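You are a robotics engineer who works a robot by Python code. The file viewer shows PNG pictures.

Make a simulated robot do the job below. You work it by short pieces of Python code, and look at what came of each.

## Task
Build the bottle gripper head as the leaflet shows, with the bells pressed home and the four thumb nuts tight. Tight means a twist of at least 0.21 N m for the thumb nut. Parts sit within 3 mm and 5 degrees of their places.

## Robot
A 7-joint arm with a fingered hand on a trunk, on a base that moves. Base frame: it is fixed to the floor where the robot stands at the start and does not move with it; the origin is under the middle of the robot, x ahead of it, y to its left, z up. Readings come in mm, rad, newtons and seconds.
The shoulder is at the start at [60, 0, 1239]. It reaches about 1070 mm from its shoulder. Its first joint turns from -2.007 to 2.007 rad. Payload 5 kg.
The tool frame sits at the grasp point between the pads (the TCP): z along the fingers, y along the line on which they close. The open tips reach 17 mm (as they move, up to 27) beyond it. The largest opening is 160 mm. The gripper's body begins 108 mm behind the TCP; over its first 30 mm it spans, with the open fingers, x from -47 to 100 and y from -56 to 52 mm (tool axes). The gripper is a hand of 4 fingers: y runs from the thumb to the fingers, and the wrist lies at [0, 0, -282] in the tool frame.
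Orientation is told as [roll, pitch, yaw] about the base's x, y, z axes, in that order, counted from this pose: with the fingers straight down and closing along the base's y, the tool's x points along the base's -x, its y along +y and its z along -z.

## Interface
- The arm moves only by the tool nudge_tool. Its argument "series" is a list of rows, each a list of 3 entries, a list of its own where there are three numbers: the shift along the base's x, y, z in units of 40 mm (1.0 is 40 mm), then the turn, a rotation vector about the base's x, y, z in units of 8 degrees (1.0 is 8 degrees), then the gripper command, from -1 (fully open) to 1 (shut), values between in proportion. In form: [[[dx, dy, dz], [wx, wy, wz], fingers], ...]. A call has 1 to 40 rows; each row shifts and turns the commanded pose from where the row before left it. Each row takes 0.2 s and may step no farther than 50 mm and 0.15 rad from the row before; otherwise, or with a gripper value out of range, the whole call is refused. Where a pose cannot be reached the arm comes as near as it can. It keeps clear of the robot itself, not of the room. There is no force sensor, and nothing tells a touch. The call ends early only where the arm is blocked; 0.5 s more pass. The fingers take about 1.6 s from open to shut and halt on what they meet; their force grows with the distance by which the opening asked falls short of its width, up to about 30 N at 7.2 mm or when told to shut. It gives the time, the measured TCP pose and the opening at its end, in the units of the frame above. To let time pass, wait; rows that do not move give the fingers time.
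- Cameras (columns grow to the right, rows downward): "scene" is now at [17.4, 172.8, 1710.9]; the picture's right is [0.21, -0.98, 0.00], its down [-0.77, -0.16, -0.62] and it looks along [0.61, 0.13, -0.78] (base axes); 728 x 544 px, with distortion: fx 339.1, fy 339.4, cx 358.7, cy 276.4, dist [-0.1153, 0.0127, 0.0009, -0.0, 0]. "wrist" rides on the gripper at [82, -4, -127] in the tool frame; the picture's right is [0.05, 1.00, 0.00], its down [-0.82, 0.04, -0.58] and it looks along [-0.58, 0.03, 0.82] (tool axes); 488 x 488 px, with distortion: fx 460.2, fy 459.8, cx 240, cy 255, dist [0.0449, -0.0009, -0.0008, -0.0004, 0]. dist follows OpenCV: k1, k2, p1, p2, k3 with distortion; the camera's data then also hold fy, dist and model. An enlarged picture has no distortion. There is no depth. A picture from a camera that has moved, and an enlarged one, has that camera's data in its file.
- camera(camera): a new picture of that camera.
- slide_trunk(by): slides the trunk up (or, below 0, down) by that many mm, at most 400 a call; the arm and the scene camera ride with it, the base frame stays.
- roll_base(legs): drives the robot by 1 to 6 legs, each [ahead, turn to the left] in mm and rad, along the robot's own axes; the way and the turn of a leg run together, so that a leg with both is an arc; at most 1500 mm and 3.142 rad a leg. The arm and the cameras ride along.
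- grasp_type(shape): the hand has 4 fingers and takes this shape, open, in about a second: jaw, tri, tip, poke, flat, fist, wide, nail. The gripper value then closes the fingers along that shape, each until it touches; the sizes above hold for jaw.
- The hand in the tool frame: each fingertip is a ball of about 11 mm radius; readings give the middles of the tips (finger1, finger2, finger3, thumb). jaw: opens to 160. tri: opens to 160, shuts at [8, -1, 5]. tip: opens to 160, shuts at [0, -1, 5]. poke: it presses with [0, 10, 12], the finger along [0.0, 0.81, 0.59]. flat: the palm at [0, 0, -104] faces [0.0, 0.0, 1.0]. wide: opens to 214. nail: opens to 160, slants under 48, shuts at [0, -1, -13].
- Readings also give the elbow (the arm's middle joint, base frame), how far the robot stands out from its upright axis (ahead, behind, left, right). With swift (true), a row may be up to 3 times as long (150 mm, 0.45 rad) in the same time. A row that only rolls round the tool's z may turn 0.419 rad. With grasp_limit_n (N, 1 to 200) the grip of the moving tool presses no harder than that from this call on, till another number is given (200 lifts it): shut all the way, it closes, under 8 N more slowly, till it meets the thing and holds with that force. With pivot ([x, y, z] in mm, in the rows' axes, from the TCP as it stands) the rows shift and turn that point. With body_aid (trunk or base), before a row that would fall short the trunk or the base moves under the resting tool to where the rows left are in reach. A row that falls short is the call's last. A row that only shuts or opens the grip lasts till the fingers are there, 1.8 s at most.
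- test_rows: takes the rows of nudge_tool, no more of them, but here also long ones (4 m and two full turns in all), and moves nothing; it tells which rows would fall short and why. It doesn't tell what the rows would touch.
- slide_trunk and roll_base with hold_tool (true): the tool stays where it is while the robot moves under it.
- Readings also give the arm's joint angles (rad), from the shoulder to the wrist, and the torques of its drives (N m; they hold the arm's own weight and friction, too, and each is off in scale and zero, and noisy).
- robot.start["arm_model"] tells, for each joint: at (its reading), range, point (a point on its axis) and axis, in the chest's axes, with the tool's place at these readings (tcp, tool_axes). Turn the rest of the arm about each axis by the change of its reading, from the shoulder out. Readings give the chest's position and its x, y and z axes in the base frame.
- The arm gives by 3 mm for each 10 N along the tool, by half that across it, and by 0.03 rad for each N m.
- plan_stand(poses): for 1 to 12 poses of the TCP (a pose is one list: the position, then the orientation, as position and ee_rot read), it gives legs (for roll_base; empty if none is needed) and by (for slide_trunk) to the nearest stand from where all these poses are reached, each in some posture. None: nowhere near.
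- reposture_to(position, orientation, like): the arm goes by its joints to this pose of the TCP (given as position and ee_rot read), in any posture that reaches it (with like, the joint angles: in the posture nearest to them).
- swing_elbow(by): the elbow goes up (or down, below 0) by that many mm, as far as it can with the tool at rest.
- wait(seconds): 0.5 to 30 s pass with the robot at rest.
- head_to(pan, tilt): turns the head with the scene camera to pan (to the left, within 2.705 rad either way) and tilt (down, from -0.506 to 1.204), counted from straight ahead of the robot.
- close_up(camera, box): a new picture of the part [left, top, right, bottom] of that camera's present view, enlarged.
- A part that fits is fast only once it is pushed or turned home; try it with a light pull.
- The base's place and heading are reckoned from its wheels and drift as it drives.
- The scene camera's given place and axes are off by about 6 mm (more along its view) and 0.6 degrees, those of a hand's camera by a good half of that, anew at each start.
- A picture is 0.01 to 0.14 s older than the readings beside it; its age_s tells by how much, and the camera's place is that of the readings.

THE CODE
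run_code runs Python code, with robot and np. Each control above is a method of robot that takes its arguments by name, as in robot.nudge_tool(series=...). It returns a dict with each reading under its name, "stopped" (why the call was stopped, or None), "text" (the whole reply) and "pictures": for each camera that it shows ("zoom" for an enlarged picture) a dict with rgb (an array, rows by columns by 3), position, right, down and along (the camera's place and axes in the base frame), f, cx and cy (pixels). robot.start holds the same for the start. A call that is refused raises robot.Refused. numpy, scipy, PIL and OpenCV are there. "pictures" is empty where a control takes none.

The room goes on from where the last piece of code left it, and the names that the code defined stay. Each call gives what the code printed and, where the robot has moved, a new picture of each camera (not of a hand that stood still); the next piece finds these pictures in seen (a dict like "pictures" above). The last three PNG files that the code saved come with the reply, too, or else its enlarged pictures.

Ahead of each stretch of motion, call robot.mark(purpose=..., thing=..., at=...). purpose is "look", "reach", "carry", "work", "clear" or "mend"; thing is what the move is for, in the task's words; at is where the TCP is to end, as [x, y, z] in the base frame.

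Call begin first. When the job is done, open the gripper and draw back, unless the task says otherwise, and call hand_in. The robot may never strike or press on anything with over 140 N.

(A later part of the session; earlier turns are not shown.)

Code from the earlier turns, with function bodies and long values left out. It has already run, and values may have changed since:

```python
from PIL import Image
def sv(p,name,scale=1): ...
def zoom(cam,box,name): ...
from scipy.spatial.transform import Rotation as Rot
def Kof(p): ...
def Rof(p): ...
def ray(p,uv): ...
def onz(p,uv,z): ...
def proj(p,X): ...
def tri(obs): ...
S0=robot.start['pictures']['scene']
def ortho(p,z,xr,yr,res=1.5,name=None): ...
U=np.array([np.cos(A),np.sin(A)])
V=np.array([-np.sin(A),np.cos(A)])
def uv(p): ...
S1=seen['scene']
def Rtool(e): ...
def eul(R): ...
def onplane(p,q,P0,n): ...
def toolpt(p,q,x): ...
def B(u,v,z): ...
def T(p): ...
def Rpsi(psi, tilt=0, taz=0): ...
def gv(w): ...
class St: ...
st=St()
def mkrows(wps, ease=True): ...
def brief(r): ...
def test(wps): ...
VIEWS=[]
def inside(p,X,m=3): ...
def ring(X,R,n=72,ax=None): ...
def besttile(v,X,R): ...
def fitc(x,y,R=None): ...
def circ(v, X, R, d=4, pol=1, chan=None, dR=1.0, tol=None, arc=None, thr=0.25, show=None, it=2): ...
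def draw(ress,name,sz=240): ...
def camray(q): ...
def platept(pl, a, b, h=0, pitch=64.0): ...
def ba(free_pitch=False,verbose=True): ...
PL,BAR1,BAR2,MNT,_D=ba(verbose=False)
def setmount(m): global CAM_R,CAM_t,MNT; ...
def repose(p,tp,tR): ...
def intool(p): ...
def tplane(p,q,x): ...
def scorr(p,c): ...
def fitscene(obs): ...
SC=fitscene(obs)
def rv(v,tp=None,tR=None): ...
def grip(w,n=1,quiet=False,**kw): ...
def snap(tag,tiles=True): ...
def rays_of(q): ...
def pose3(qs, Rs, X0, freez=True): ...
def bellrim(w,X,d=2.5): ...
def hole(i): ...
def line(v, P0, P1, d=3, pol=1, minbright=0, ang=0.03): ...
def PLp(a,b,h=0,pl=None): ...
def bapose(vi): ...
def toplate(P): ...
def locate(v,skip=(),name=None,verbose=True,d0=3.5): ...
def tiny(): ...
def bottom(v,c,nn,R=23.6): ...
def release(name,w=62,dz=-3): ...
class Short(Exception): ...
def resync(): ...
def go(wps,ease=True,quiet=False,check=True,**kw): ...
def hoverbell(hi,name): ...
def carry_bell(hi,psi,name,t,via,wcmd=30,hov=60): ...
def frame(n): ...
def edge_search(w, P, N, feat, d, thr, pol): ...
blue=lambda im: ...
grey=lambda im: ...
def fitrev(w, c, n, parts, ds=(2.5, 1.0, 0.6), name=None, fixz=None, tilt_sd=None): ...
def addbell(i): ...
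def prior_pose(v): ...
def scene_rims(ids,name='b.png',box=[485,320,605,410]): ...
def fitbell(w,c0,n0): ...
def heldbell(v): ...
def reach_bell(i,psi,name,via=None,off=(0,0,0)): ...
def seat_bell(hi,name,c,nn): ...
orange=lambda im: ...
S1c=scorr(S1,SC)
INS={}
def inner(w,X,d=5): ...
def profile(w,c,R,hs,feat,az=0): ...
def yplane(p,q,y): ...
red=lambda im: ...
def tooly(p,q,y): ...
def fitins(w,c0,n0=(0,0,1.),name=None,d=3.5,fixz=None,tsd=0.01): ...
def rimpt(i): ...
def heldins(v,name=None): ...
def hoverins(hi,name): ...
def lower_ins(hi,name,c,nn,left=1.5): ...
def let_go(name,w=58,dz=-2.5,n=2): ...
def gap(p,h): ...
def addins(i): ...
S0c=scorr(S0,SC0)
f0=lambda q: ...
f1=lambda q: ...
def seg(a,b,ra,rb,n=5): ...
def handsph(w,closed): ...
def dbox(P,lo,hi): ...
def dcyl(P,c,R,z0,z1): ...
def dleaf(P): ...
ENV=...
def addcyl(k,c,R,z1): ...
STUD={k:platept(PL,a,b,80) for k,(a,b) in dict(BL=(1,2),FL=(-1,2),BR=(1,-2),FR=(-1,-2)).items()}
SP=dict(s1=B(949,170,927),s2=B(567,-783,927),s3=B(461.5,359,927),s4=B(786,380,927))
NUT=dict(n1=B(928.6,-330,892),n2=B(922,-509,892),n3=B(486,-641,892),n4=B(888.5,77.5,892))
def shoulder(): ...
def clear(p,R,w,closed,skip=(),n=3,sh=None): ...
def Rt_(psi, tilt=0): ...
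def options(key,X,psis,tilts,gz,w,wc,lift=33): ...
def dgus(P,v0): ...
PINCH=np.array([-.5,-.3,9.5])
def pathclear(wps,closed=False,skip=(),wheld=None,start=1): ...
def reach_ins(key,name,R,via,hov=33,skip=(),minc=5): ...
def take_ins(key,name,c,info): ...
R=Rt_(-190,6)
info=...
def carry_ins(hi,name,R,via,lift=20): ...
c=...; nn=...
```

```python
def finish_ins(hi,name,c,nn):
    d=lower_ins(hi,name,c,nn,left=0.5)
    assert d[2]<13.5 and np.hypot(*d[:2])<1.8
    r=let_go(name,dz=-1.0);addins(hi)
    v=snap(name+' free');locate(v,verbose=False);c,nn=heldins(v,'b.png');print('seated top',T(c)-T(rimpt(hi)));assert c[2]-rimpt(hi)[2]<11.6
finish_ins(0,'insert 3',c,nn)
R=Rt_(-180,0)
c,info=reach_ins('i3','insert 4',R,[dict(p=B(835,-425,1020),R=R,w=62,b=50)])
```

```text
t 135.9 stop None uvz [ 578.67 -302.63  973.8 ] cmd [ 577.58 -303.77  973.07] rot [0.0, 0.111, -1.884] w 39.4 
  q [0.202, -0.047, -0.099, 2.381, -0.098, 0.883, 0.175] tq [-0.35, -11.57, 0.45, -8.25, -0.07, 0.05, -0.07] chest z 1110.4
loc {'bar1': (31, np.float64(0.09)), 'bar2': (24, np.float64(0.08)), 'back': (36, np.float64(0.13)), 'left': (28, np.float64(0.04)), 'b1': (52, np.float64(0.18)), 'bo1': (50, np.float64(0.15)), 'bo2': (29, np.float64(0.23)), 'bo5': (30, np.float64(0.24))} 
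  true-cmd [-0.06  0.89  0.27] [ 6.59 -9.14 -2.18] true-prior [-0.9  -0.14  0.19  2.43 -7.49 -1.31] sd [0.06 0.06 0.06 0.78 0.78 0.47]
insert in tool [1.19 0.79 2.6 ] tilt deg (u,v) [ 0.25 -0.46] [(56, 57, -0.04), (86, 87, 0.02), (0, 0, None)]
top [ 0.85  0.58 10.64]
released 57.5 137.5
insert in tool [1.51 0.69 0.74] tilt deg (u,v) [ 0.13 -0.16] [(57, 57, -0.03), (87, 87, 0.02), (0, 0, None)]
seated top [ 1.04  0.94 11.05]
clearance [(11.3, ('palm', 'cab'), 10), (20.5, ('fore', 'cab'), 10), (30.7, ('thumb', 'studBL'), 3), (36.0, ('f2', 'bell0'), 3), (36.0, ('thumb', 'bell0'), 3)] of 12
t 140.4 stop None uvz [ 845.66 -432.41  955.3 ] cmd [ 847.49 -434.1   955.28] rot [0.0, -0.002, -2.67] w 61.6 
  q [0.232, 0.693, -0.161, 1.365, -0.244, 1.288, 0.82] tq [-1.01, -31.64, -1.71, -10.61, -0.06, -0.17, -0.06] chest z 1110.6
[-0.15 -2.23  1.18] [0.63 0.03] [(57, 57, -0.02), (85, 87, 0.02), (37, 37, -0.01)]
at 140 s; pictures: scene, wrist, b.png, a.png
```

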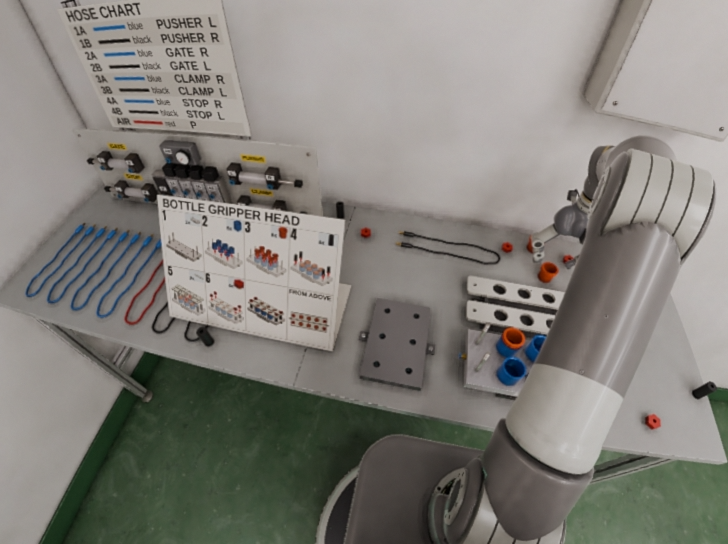

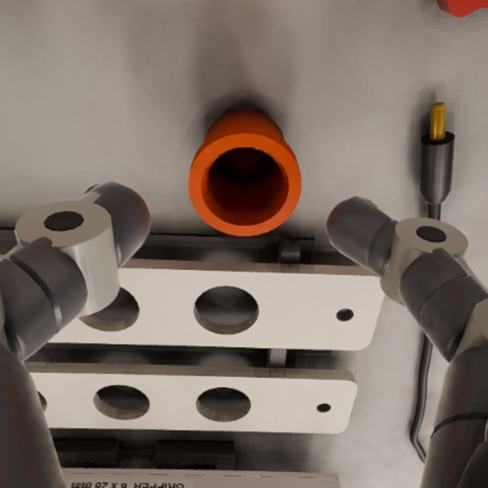

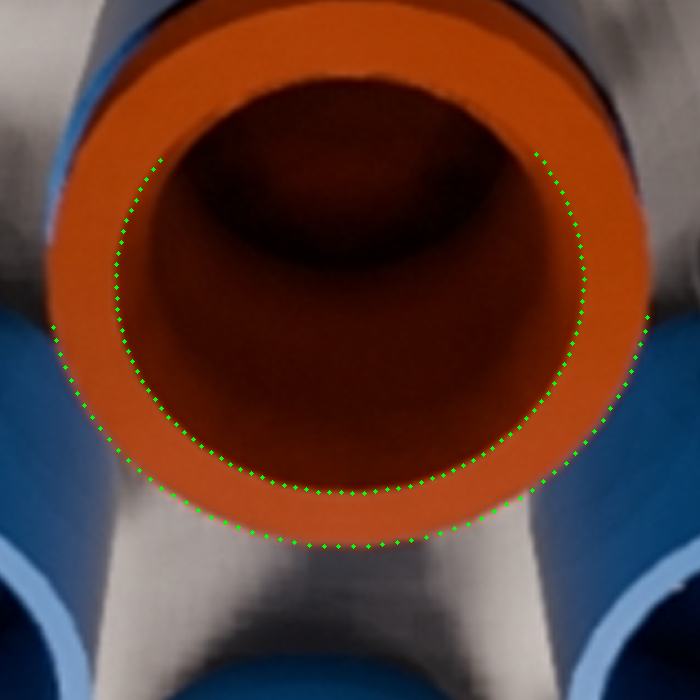

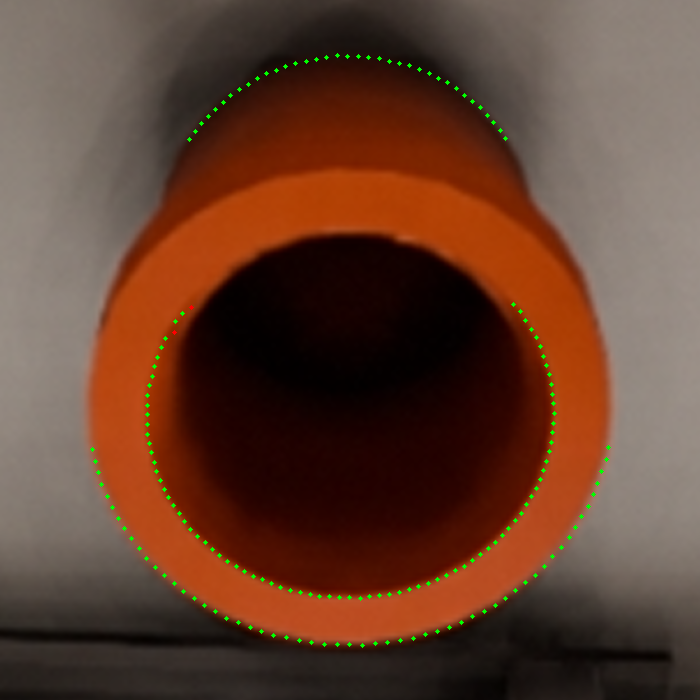

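```python
take_ins('i3','insert 4',c,info)
v,c,nn=carry_ins(3,'insert 4',Rt_(-225,0),[dict(p=B(820,-425,975),b=25),dict(p=B(660,-365,1055),R=Rt_(-203,0),b=60)])
```

```text
t 141.4 stop None uvz [ 848.45 -435.07  923.1 ] cmd [ 847.35 -436.32  923.46] rot [0.0, 0.0, -2.67] w 61.6 
  q [0.239, 0.733, -0.157, 1.381, -0.216, 1.22, 0.834] tq [-0.53, -32.56, -1.5, -10.4, 0.02, -0.21, -0.05] chest z 1110.6
off pinch [-1.67 -0.87  0.69] [(57, 57, -0.01), (82, 87, 0.02), (37, 37, -0.02)]
t 143.1 stop None uvz [ 848.19 -434.94  923.2 ] cmd [ 847.35 -436.32  923.46] rot [0.0, 0.0, -2.67] w 39.5 
  q [0.239, 0.731, -0.157, 1.382, -0.215, 1.218, 0.834] tq [-0.68, -31.75, -1.7, -10.93, -0.13, -0.15, -0.09] chest z 1110.5
  tips [0.5, 29.9, 6.5] [0.4, -32.9, 4.2]
held [-1.78 -0.68  5.93] [ 0.63 -0.62] [(54, 56, -0.02), (81, 87, 0.02), (37, 37, -0.02)]
clearance [(20.8, ('f1', 'cable2'), 1), (20.8, ('f3', 'cable2'), 1), (23.9, ('f2', 'bell3'), 14), (27.0, ('f3', 'bars'), 1), (27.1, ('thumb', 'bell3'), 14)] of 14
at place ([(9.6, 'thumb', 'bell0'), (9.8, 'f2', 'bell4'), (16.5, 'f1', 'bell4')], 324) ([(8.2, 'thumb', 'bell0'), (9.2, 'f2', 'bell4'), (16.3, 'thumb', 'studBL')], 324)
t 146.4 stop None uvz [ 514.43 -304.36 1013.2 ] cmd [ 515.08 -305.5  1015.19] rot [0.003, 0.0, 2.831] w 39.5 
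  q [0.056, -0.246, -0.192, 2.44, -0.36, 1.108, 1.866] tq [-0.65, -8.36, 1.03, -10.67, -0.27, 0.02, -0.13] chest z 1110.6
loc {'back': (16, np.float64(0.04)), 'left': (23, np.float64(0.02)), 'front': (28, np.float64(0.04)), 'b3': (20, np.float64(0.11)), 'bo4': (24, np.float64(0.1))} 
  true-cmd [-0.41  0.72 -1.54] [-7.71  3.27  3.12] true-prior [ 0.63 -1.4   0.93 -5.22  2.17  2.07] sd [0.09 0.09 0.13 1.04 1.07 0.78]
insert in tool [-1.77 -0.65  5.84] tilt deg (u,v) [ 0.27 -0.52] [(54, 56, -0.06), (87, 87, 0.05), (37, 37, -0.01)]
top [-0.47  0.65 47.54] foot [-0.67  1.03  6.55]
at 146 s; pictures: scene, wrist, a.png, b.png
```

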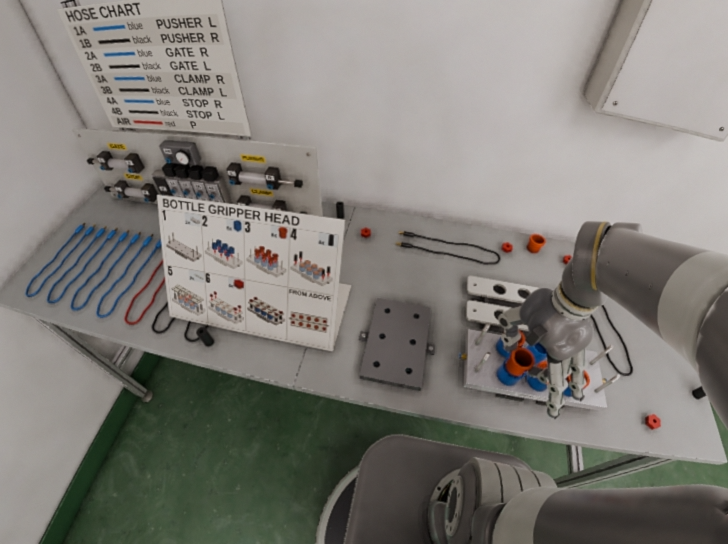

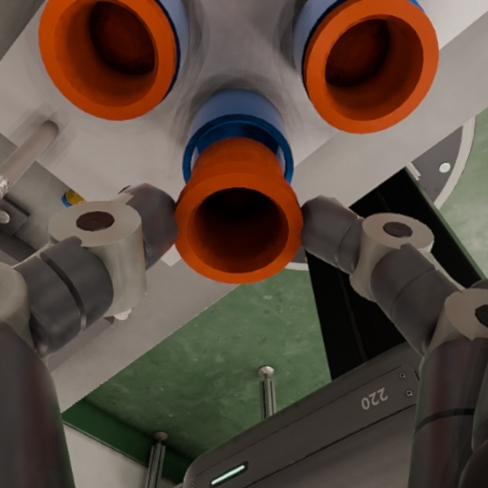

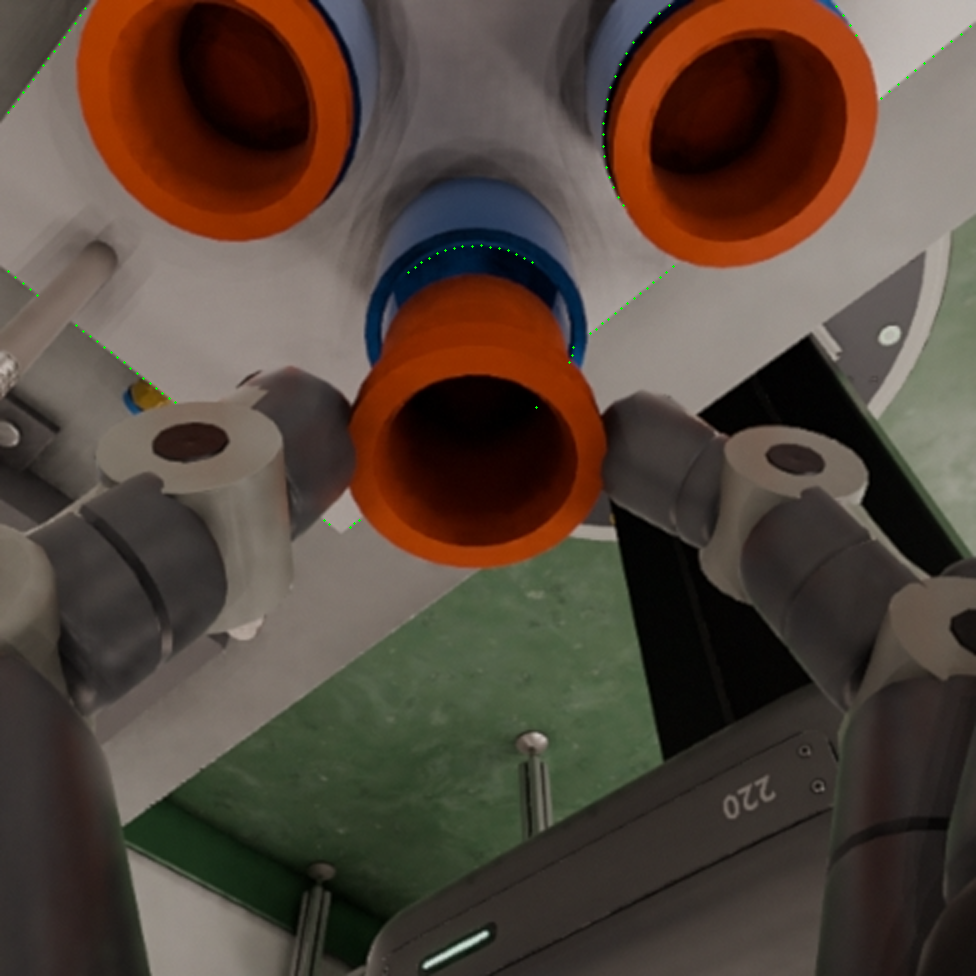

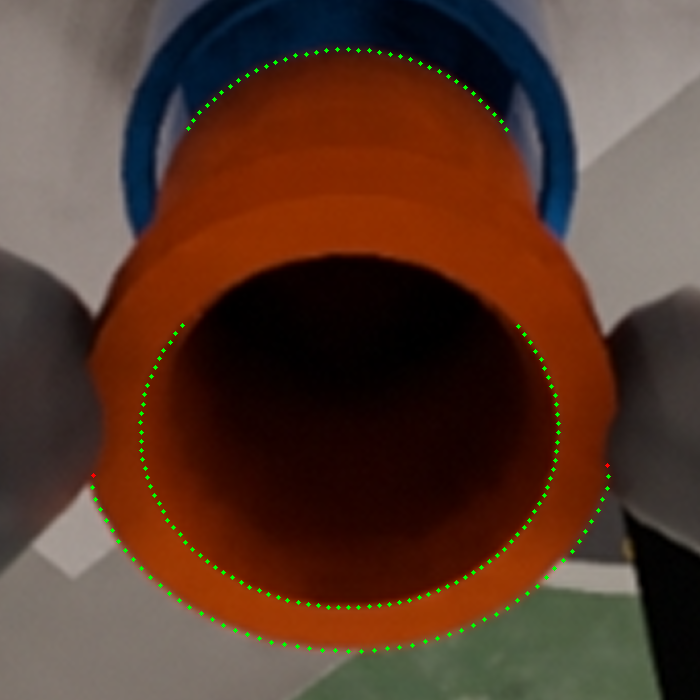

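```python
finish_ins(3,'insert 4',c,nn)
zc2=scorr(zoom('scene',[570,0,728,150],'a.png'),SC)
Image.fromarray(S0['rgb'].astype(np.uint8)).crop((430,0,600,120)).resize((1020,720),Image.LANCZOS).save('b.png')
Image.fromarray(S1['rgb'].astype(np.uint8)).crop((550,80,720,200)).resize((1020,720),Image.LANCZOS).save('c.png')
options('i2',INS['i2'],(-200,-210,-220),(22,26),4.2,62,40)
options('i2',INS['i2'],(30,15,0,-15),(-15,-20),4.2,62,40)
```

```text
t 148.4 stop None uvz [ 516.34 -305.23  977.1 ] cmd [ 515.55 -306.15  977.15] rot [0.003, 0.002, 2.831] w 39.5 
  q [0.061, -0.173, -0.201, 2.487, -0.305, 0.962, 1.894] tq [-0.67, -7.72, 0.86, -8.98, -0.07, -0.02, -0.07] chest z 1110.6
loc {'left': (16, np.float64(0.05)), 'front': (27, np.float64(0.07)), 'bo3': (31, np.float64(0.17)), 'bo4': (39, np.float64(0.17))} 
  true-cmd [ 0.5  -0.16  0.54] [-9.23 -0.93  4.53] true-prior [ 0.15 -1.25  0.97 -7.4  -0.4   3.26] sd [0.08 0.06 0.16 1.01 1.05 0.7 ]
insert in tool [-1.61 -0.44  5.36] tilt deg (u,v) [-0.08 -0.39] [(53, 56, -0.06), (87, 87, 0.05), (0, 0, None)]
top [ 0.9  -1.16 12.05]
released 57.7 150.0
insert in tool [-1.41 -0.43  3.96] tilt deg (u,v) [ 0.63 -0.56] [(57, 57, -0.06), (86, 87, 0.06), (0, 0, None)]
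seated top [ 1.23 -1.36 11.92]
Traceback (most recent call last):
  File "code83", line 1, in <module>
    finish_ins(3,'insert 4',c,nn)
    ~~~~~~~~~~^^^^^^^^^^^^^^^^^^^
  File "code81", line 5, in finish_ins
    v=snap(name+' free');locate(v,verbose=False);c,nn=heldins(v,'b.png');print('seated top',T(c)-T(rimpt(hi)));assert c[2]-rimpt(hi)[2]<11.6
                                                                                                                      ^^^^^^^^^^^^^^^^^^^^^^
AssertionError
at 150 s; pictures: scene, wrist, b.png
```

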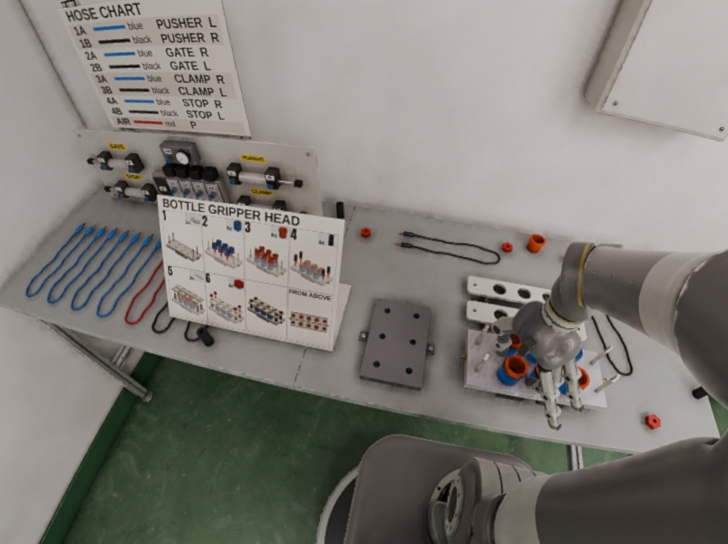

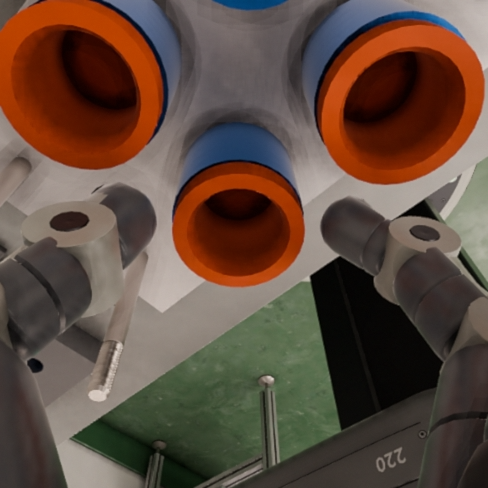

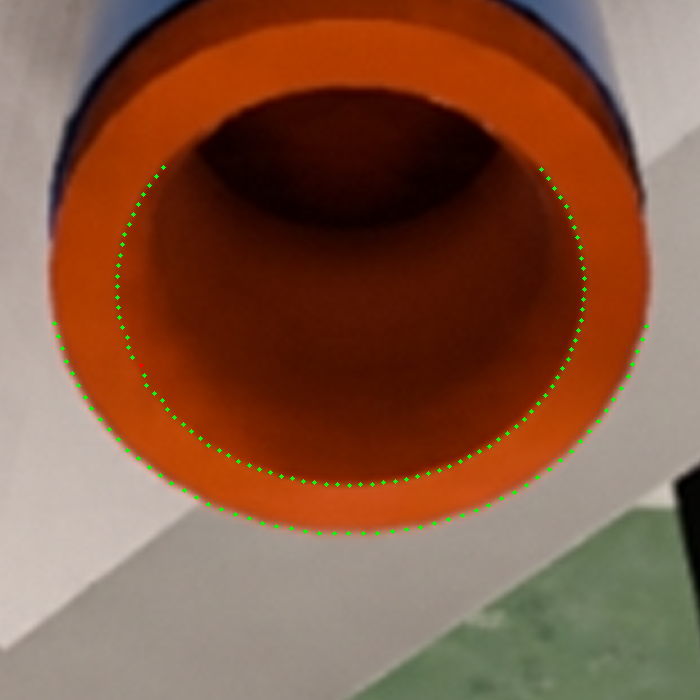

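```python
def gapcheck(hi,wrist=True):
    h=rimpt(hi);u=proj(scorr(robot.camera(camera='scene')['pictures']['scene'],SC),h+[0,0,5]);zs_=scorr(robot.close_up(camera='scene',box=[u[0]-30,u[1]-22,u[0]+30,u[1]+23])['pictures']['zoom'],SC)
    a=gap(zs_,h+B(.8,-.4,0));print(hi,'scene gap',a[:,0]-a[:,1])
    if wrist:
        zw_=repose(robot.close_up(camera='wrist',box=[170,130,320,280])['pictures']['zoom'],*VIEWS[-1]['true']);a=gap(zw_,h);print('wrist gap',a[:,0]-a[:,1])
gapcheck(3)
zc2=scorr(zoom('scene',[570,0,728,150],'a.png'),SC)
Image.fromarray(S0['rgb'].astype(np.uint8)).crop((430,0,600,120)).resize((1020,720),Image.LANCZOS).save('b.png')
Image.fromarray(S1['rgb'].astype(np.uint8)).crop((550,80,720,200)).resize((1020,720),Image.LANCZOS).save('c.png')
options('i2',INS['i2'],(-200,-210,-220),(22,26),4.2,62,40)
options('i2',INS['i2'],(30,15,0,-15),(-15,-20),4.2,62,40)
```

```text
3 scene gap [1.35 1.1  1.  ]
wrist gap [-0.7 -0.5 -0.7]
-200 22 reach 635 640 [(6.9, 'f3', 'n2'), (15.2, 'f3', 'table'), (15.6, 'cam', 'wall')]
-200 26 reach 616 620 [(5.2, 'f3', 'n2'), (13.3, 'f3', 'table'), (16.2, 'f3', 'cable2')]
-210 22 reach 639 644 [(15.2, 'f3', 'table'), (17.3, 'cam', 'wall'), (21.7, 'f1', 'n2')]
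-210 26 reach 621 625 [(13.3, 'f3', 'table'), (21.1, 'f3', 'n2'), (22.2, 'f3', 'cable2')]
-220 22 reach 647 651 [(15.2, 'f3', 'table'), (19.2, 'thumb', 'wall'), (20.0, 'cam', 'wall')]
-220 26 reach 630 634 [(13.3, 'f3', 'table'), (22.1, 'thumb', 'wall'), (23.6, 'f1', 'n2')]
30 -15 reach 691 696 [(13.6, 'palm', 'cab'), (17.9, 'f3', 'n1'), (18.4, 'f1', 'table')]
30 -20 reach 675 679 [(15.9, 'f1', 'table'), (18.2, 'f1', 'cable1'), (20.4, 'f3', 'n1')]
15 -15 reach 679 684 [(6.5, 'f1', 'n1'), (9.9, 'f1', 'cable1'), (15.7, 'palm', 'cab')]
15 -20 reach 658 662 [(4.1, 'f1', 'n1'), (7.4, 'f1', 'cable1'), (15.9, 'f1', 'table')]
0 -15 reach 671 676 [(2.4, 'f1', 'n1'), (15.5, 'f1', 'cable1'), (16.6, 'palm', 'cab')]
0 -20 reach 647 651 [(-0.1, 'f1', 'n1'), (14.3, 'f1', 'cable1'), (15.9, 'f1', 'table')]
-15 -15 reach 668 673 [(-5.1, 'f3', 'wall'), (5.0, 'f1', 'n1'), (15.7, 'palm', 'cab')]
-15 -20 reach 643 648 [(-2.9, 'f3', 'wall'), (3.2, 'f1', 'n1'), (15.9, 'f1', 'table')]
at 150 s; pictures: a.png, b.png, c.png
```

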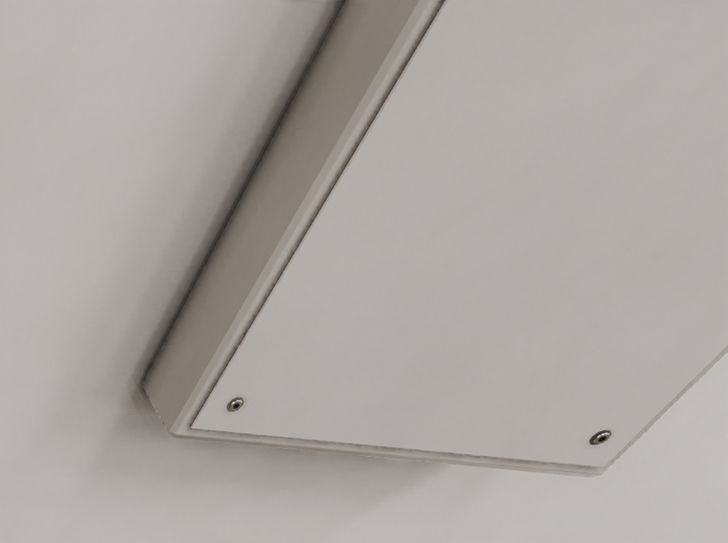

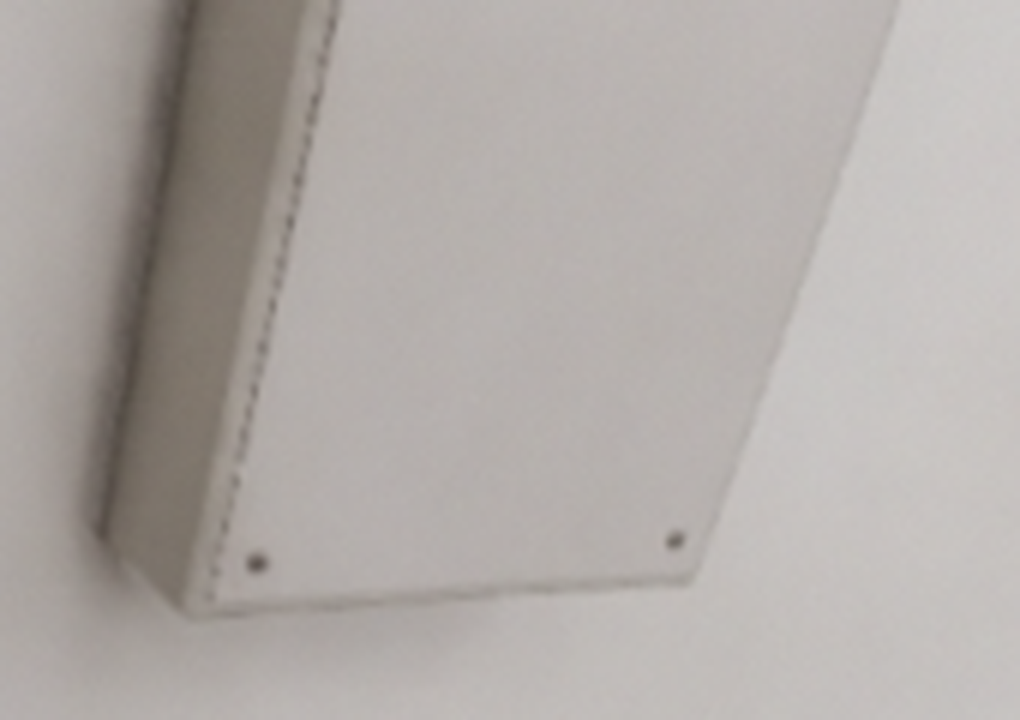

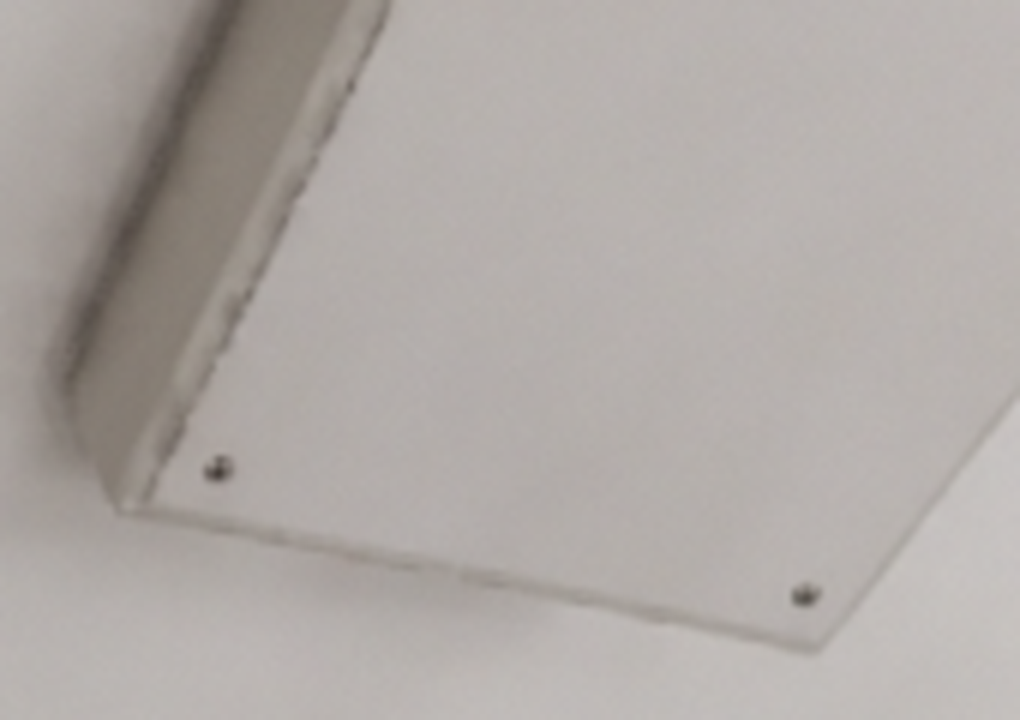

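```python
g0=lambda q:(430+q[0]/6-.42,q[1]/6-.42);g1=lambda q:(550+q[0]/6-.42,80+q[1]/6-.42)
for nm,a,b,c_ in [('screwL',(257,563),(218,468),(235,404)),('screwR',(676,540),(805,595),(600,437)),('cornerL',(192,618),(120,514),(173,434)),('cornerR',(690,586),(818,653),(600,476)),('wallL',(105,540),(72,400),(143,388))]:
    X,e=tri([(S0c,g0(a)),(S1c,g1(b)),(zc2,c_)]);print(nm,T(X),e)
R=Rt_(-213,23)
b=INS['i2'];tg=b-[0,0,4.2]-R@PINCH
wps=[dict(p=st.p+[0,0,18],v=16),dict(p=np.r_[st.p[:2],1045],b=25),dict(p=B(700,-345,1040),R=Rt_(-220,8),b=50),dict(p=B(930,-405,985),R=R,w=62,b=25),dict(p=tg+[0,0,33],v=25)]
pathclear(wps,skip=['i2'],start=3);test(wps);tiny()
```

```text
screwL [ 942.32 -415.48 1321.66] [0.6, 0.75, 1.0]
screwR [ 939.07 -653.73 1324.  ] [0.41, 0.51, 0.54]
cornerL [ 941.53 -386.88 1296.62] [0.49, 0.93, 0.64]
cornerR [ 954.47 -688.43 1292.56] [1.16, 1.07, 1.14]
wallL [1027.87 -382.32 1297.69] [1.74, 2.57, 0.96]
clearance [(20.7, ('cam', 'wall'), 15), (27.4, ('thumb', 'wall'), 15), (33.9, ('palm', 'cab'), 14), (35.0, ('thumb', 'studBL'), 3), (36.1, ('f2', 'bell3'), 3)] of 15
15 rows
every row is in reach
fingertips at the last pose, as now bent (base frame): [[1042.0, -52.0, 976.0], [1030.0, 30.0, 949.0], [988.0, -46.0, 951.0], [1037.0, 110.0, 951.0]]
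at 150 s; pictures: scene, wrist, t.png
```

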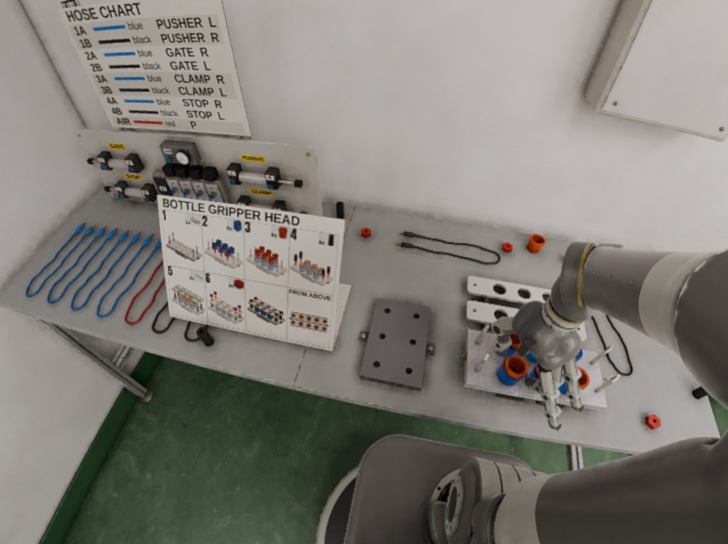

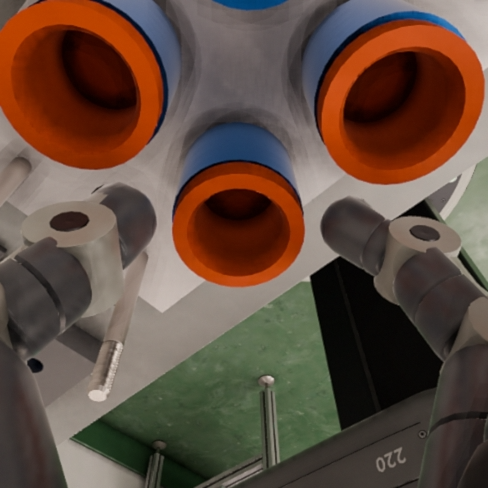

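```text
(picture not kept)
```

```python
ENV['cab']=lambda P:dbox(P,(935,-695,1290),(1030,-378,1800))
_fitins=fitins
def fitins(w,c0,n0=(0,0,1.),name=None,d=3.5,fixz=None,tsd=0.01):
    o=w['full']['position']-c0
    if np.hypot(*o[:2])/o[2]>0.33: return _fitins(w,c0,n0,name,d,fixz,tsd)
    P=[('c',22.4,0,(-120,120),orange,-1,1.5),('c',17.35,0,(0,357),red,1,0.8),('c',22.4,0,(123,237),orange,-1,1.5)]
    c,nn,info=fitrev(w,c0,[0,0,1.],[P[0],P[2]],ds=(d,1.5),tilt_sd=0.002,fixz=fixz or (c0[2],1.0))
    return fitrev(w,c,nn,P,ds=(1.0,.7),name=name,tilt_sd=0.002,fixz=fixz)
R=Rt_(-213,22)
c,info=reach_ins('i2','insert 5',R,[dict(p=B(700,-345,1040),R=Rt_(-220,8),b=50),dict(p=B(930,-405,985),R=R,w=62,b=25)])
```

```text
clearance [(18.2, ('cam', 'wall'), 15), (27.3, ('thumb', 'wall'), 15), (35.0, ('thumb', 'studBL'), 3), (35.2, ('f2', 'bell3'), 3), (35.6, ('f2', 'bell4'), 3)] of 15
t 153.5 stop None uvz [ 952.22 -410.1   954.6 ] cmd [ 949.93 -410.33  954.81] rot [0.004, 0.383, 3.04] w 61.7 
  q [0.099, 0.702, -0.166, 1.401, -0.267, 0.801, 1.784] tq [-0.93, -32.6, -2.75, -11.43, -0.34, -0.62, -0.1] chest z 1110.6
[-0.43 -1.78 -0.76] [ 0. -0.] [(81, 81, -0.04), (119, 120, 0.04), (39, 39, -0.04)]
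at 153 s; pictures: scene, wrist, a.png
```

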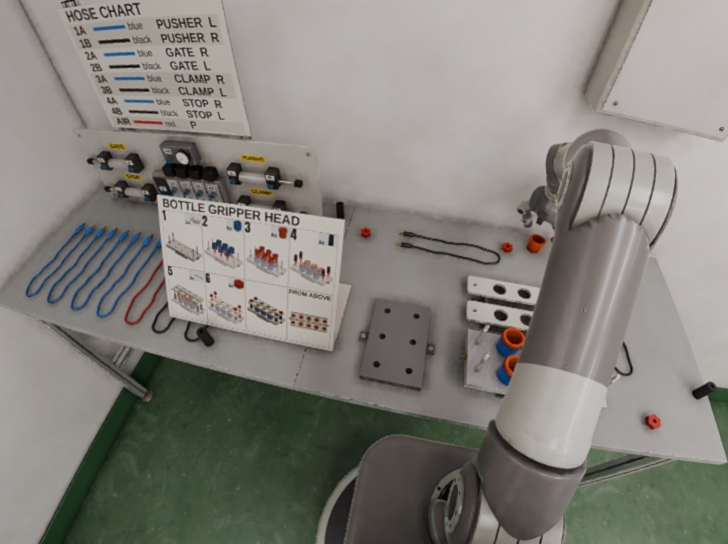

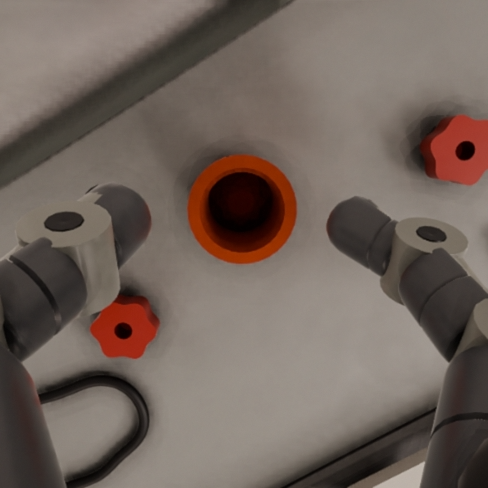

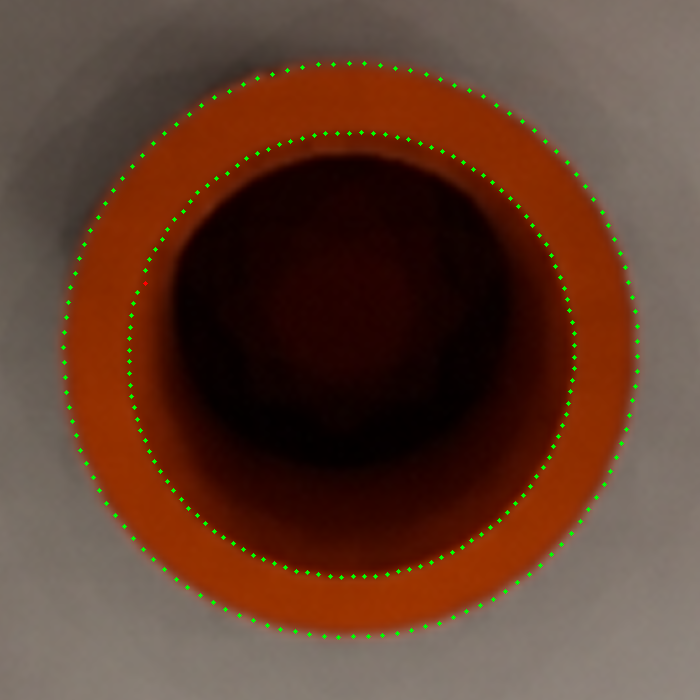

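```python
take_ins('i2','insert 5',c,info)
for hi in (1,2):
    for psi in (-128,-135,-142,-45):
        R=Rt_(psi,22);h=rimpt(hi);print(hi,psi,clear(h+[0,0,9]-R@st.t,R,40,True,['bell%d'%hi],n=2),clear(h+[0,0,9]-R@st.t,R,58,False,['bell%d'%hi],n=2))
```

```text
t 154.5 stop None uvz [ 948.51 -410.34  921.2 ] cmd [ 949.5  -412.11  921.05] rot [0.002, 0.385, 3.04] w 61.8 
  q [0.119, 0.737, -0.14, 1.435, -0.274, 0.719, 1.834] tq [-0.67, -32.51, -2.19, -10.83, -0.44, -0.6, -0.13] chest z 1110.1
off pinch [ 2.02 -0.55  0.15] [(81, 81, -0.04), (120, 120, 0.05), (39, 39, -0.04)]
Traceback (most recent call last):
  File "code87", line 1, in <module>
    take_ins('i2','insert 5',c,info)
    ~~~~~~~~^^^^^^^^^^^^^^^^^^^^^^^^
  File "code79", line 22, in take_ins
    assert info[0][0]>35 and abs(t[0])<2 and abs(t[1])<3 and abs(t[2])<2,'not centred'
           ^^^^^^^^^^^^^^^^^^^^^^^^^^^^^^^^^^^^^^^^^^^^^^^^^^^^^^^^^^^^^
AssertionError: not centred
at 154 s; pictures: scene, wrist, a.png
```

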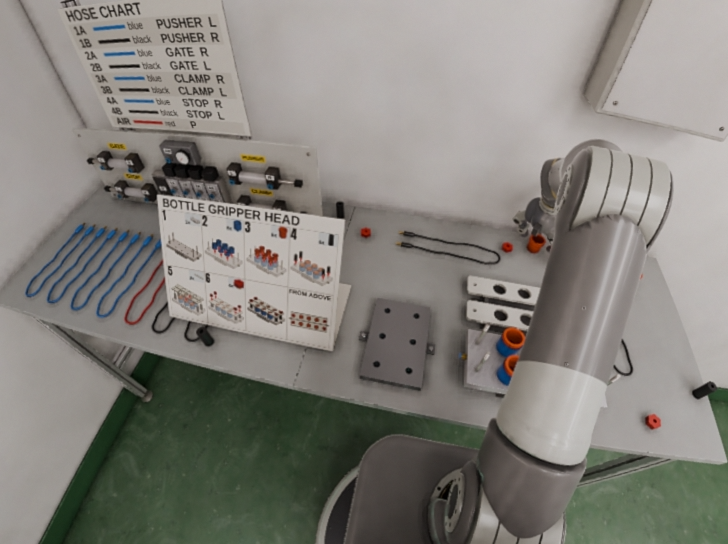

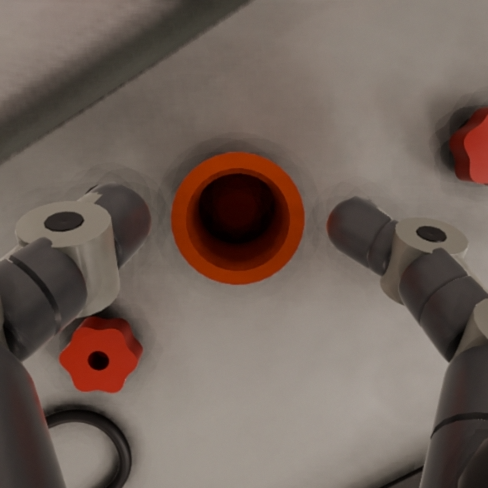

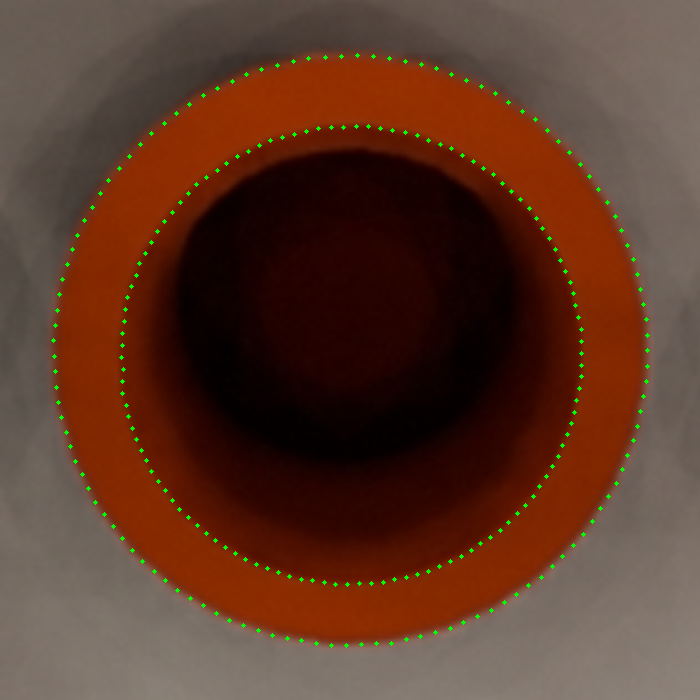

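```python
def take_ins(key,name,c,info,down=True):
    assert info[0][0]>35 and info[1][0]>40,'poor fit'
    if down: r=go([dict(p=c-[0,0,4.2]-st.R@PINCH,v=14)])
    v=snap(name+' open');c,nn,info=fitins(rv(v),c,name='a.png');t=st.R.T@(c-[0,0,4.2]-st.p)-PINCH;print('off pinch',t,info)
    assert info[0][0]>35 and np.abs(t).max()<4,'not centred'
    if abs(t[0])>1.9 or abs(t[2])>1.7: go([dict(p=st.p+st.R@t*0.8,v=5)])
    r=grip(0,grasp_limit_n=10);ENV.pop(key,None)
    v=snap(name+' held');c,nn,info=fitins(rv(v),c,name='a.png',tsd=0.05);st.t=st.R.T@(c-st.p);st.n=st.R.T@nn;print('held',st.t,np.degrees(uv(nn)),info)
    assert 36<r['grip_width']<44
take_ins('i2','insert 5',c+st.R@[2,0,0],info,down=False)
for hi in (1,2):
    for psi in (-128,-135,-142,-45):
        R=Rt_(psi,22);h=rimpt(hi);print(hi,psi,clear(h+[0,0,9]-R@st.t,R,40,True,['bell%d'%hi],n=2),clear(h+[0,0,9]-R@st.t,R,58,False,['bell%d'%hi],n=2))
```

```text
off pinch [ 2.02 -0.55  0.14] [(81, 81, -0.04), (120, 120, 0.05), (39, 39, -0.05)]
t 155.0 stop None uvz [ 950.87 -410.99  921.6 ] cmd [ 951.03 -412.58  921.56] rot [0.002, 0.385, 3.04] w 61.8 
  q [0.119, 0.742, -0.14, 1.426, -0.274, 0.724, 1.831] tq [-0.3, -32.38, -1.45, -11.1, -0.29, -0.52, -0.21] chest z 1110.1
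t 156.7 stop None uvz [ 950.74 -410.81  921.4 ] cmd [ 951.03 -412.58  921.56] rot [0.002, 0.385, 3.04] w 40.0 
  q [0.119, 0.742, -0.14, 1.426, -0.274, 0.723, 1.831] tq [-0.79, -32.78, -1.78, -11.04, -0.43, -0.61, -0.22] chest z 1110.1
  tips [0.2, 29.7, 6.5] [0.3, -32.7, 4.1]
held [ 1.14 -0.56  4.49] [ 0. -0.] [(74, 76, -0.03), (112, 118, 0.04), (39, 39, -0.05)]
1 -128 ([(3.5, 'thumb', 'bell4'), (10.9, 'f2', 'bell2')], 376) ([(2.2, 'thumb', 'bell4'), (12.4, 'thumb', 'bell3')], 376)
1 -135 ([(5.9, 'f2', 'bell2'), (6.7, 'thumb', 'bell4')], 363) ([(6.6, 'thumb', 'bell4'), (6.7, 'f2', 'bell2')], 363)
1 -142 ([(1.6, 'f2', 'bell2'), (3.4, 'f3', 'bell2')], 351) ([(1.1, 'f2', 'bell2'), (5.2, 'thumb', 'bell0')], 351)
1 -45 ([(6.7, 'thumb', 'bell2'), (12.0, 'f2', 'bell0')], 486) ([(6.6, 'thumb', 'bell2'), (10.1, 'f2', 'bell0')], 486)
2 -128 ([(3.5, 'thumb', 'bell5'), (14.5, 'f3', 'studBR')], 417) ([(2.2, 'thumb', 'bell5'), (12.4, 'thumb', 'bell4')], 417)
2 -135 ([(6.7, 'thumb', 'bell5'), (11.3, 'f3', 'studBR')], 405) ([(6.6, 'thumb', 'bell5'), (10.1, 'thumb', 'bell1')], 405)
2 -142 ([(8.1, 'f2', 'studBR'), (8.3, 'thumb', 'bell1')], 392) ([(5.2, 'thumb', 'bell1'), (9.5, 'f2', 'studBR')], 392)
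2 -45 ([(12.0, 'f2', 'bell1'), (12.0, 'thumb', 'bell5')], 518) ([(10.1, 'f2', 'bell1'), (10.1, 'thumb', 'bell5')], 518)
at 157 s; pictures: scene, wrist, a.png
```

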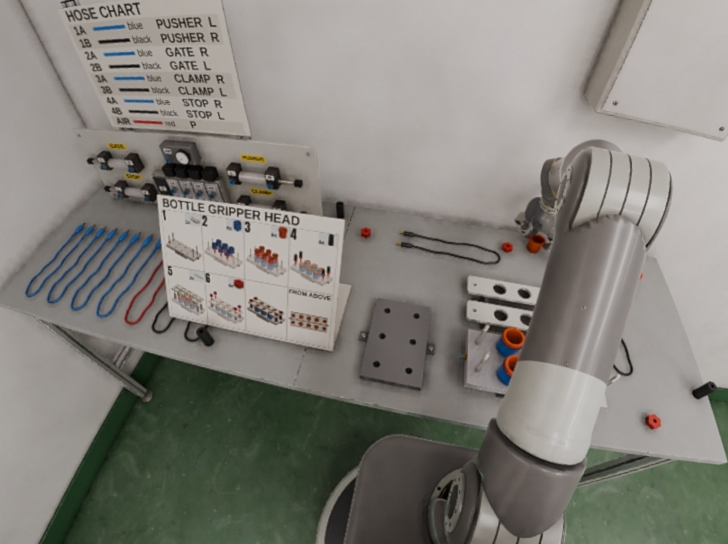

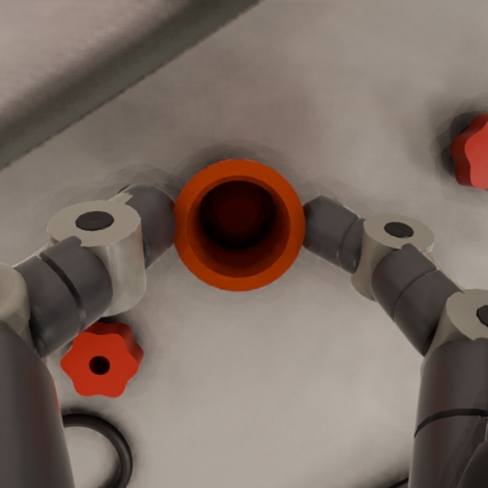

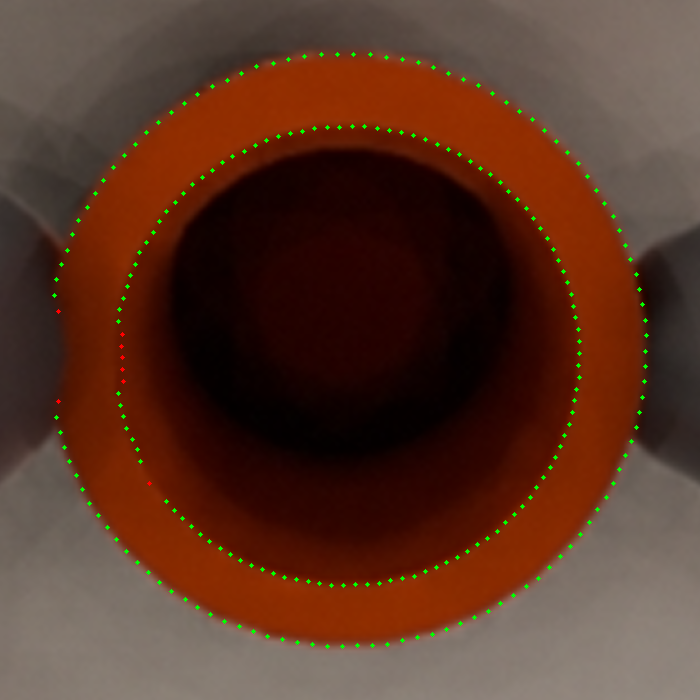

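```python
v,c,nn=carry_ins(1,'insert 5',Rt_(-135,22),[dict(p=B(925,-408,980),b=25),dict(p=B(720,-385,1055),R=Rt_(-160,22),b=60)])
zz=scorr(zoom('scene',[490,290,610,380],'c.png'),SC)
```

```text
clearance [(17.1, ('cam', 'wall'), 1), (18.3, ('f3', 'table'), 1), (22.5, ('f2', 'bell1'), 16), (24.8, ('f1', 'n2'), 1), (25.5, ('thumb', 'bell1'), 16)] of 16
at place ([(6.5, 'f2', 'bell2'), (7.4, 'thumb', 'bell4'), (8.9, 'f3', 'bell2')], 363) ([(7.1, 'f2', 'bell2'), (7.3, 'thumb', 'bell4'), (10.1, 'thumb', 'bell0')], 363)
t 160.4 stop None uvz [ 577.31 -366.53 1010.8 ] cmd [ 577.52 -369.32 1013.  ] rot [0.002, 0.39, -1.885] w 39.9 
  q [0.754, -0.066, 0.061, 2.344, 0.236, 1.033, -0.497] tq [-0.97, -12.39, 0.29, -10.0, 0.7, 0.13, -0.08] chest z 1110.1
loc {'bar2': (70, np.float64(0.14)), 'bar3': (70, np.float64(0.1)), 'back': (51, np.float64(0.19)), 'front': (29, np.float64(0.07)), 'right': (39, np.float64(0.06)), 'bo1': (26, np.float64(0.13)), 'bo5': (38, np.float64(0.12)), 'bo3': (25, np.float64(0.14))} 
  true-cmd [-1.71  1.64 -2.34] [-0.41 -2.41 -1.8 ] true-prior [-0.63 -1.85 -0.03 -3.75  0.48  1.14] sd [0.07 0.06 0.09 0.55 0.67 0.27]
insert in tool [ 1.04 -0.4   4.34] tilt deg (u,v) [0. 0.] [(74, 76, -0.04), (118, 119, 0.03), (39, 39, -0.03)]
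top [-1.7   1.42 46.76] foot [-1.7   1.42  5.76]
at 160 s; pictures: scene, wrist, a.png, b.png, c.png
```

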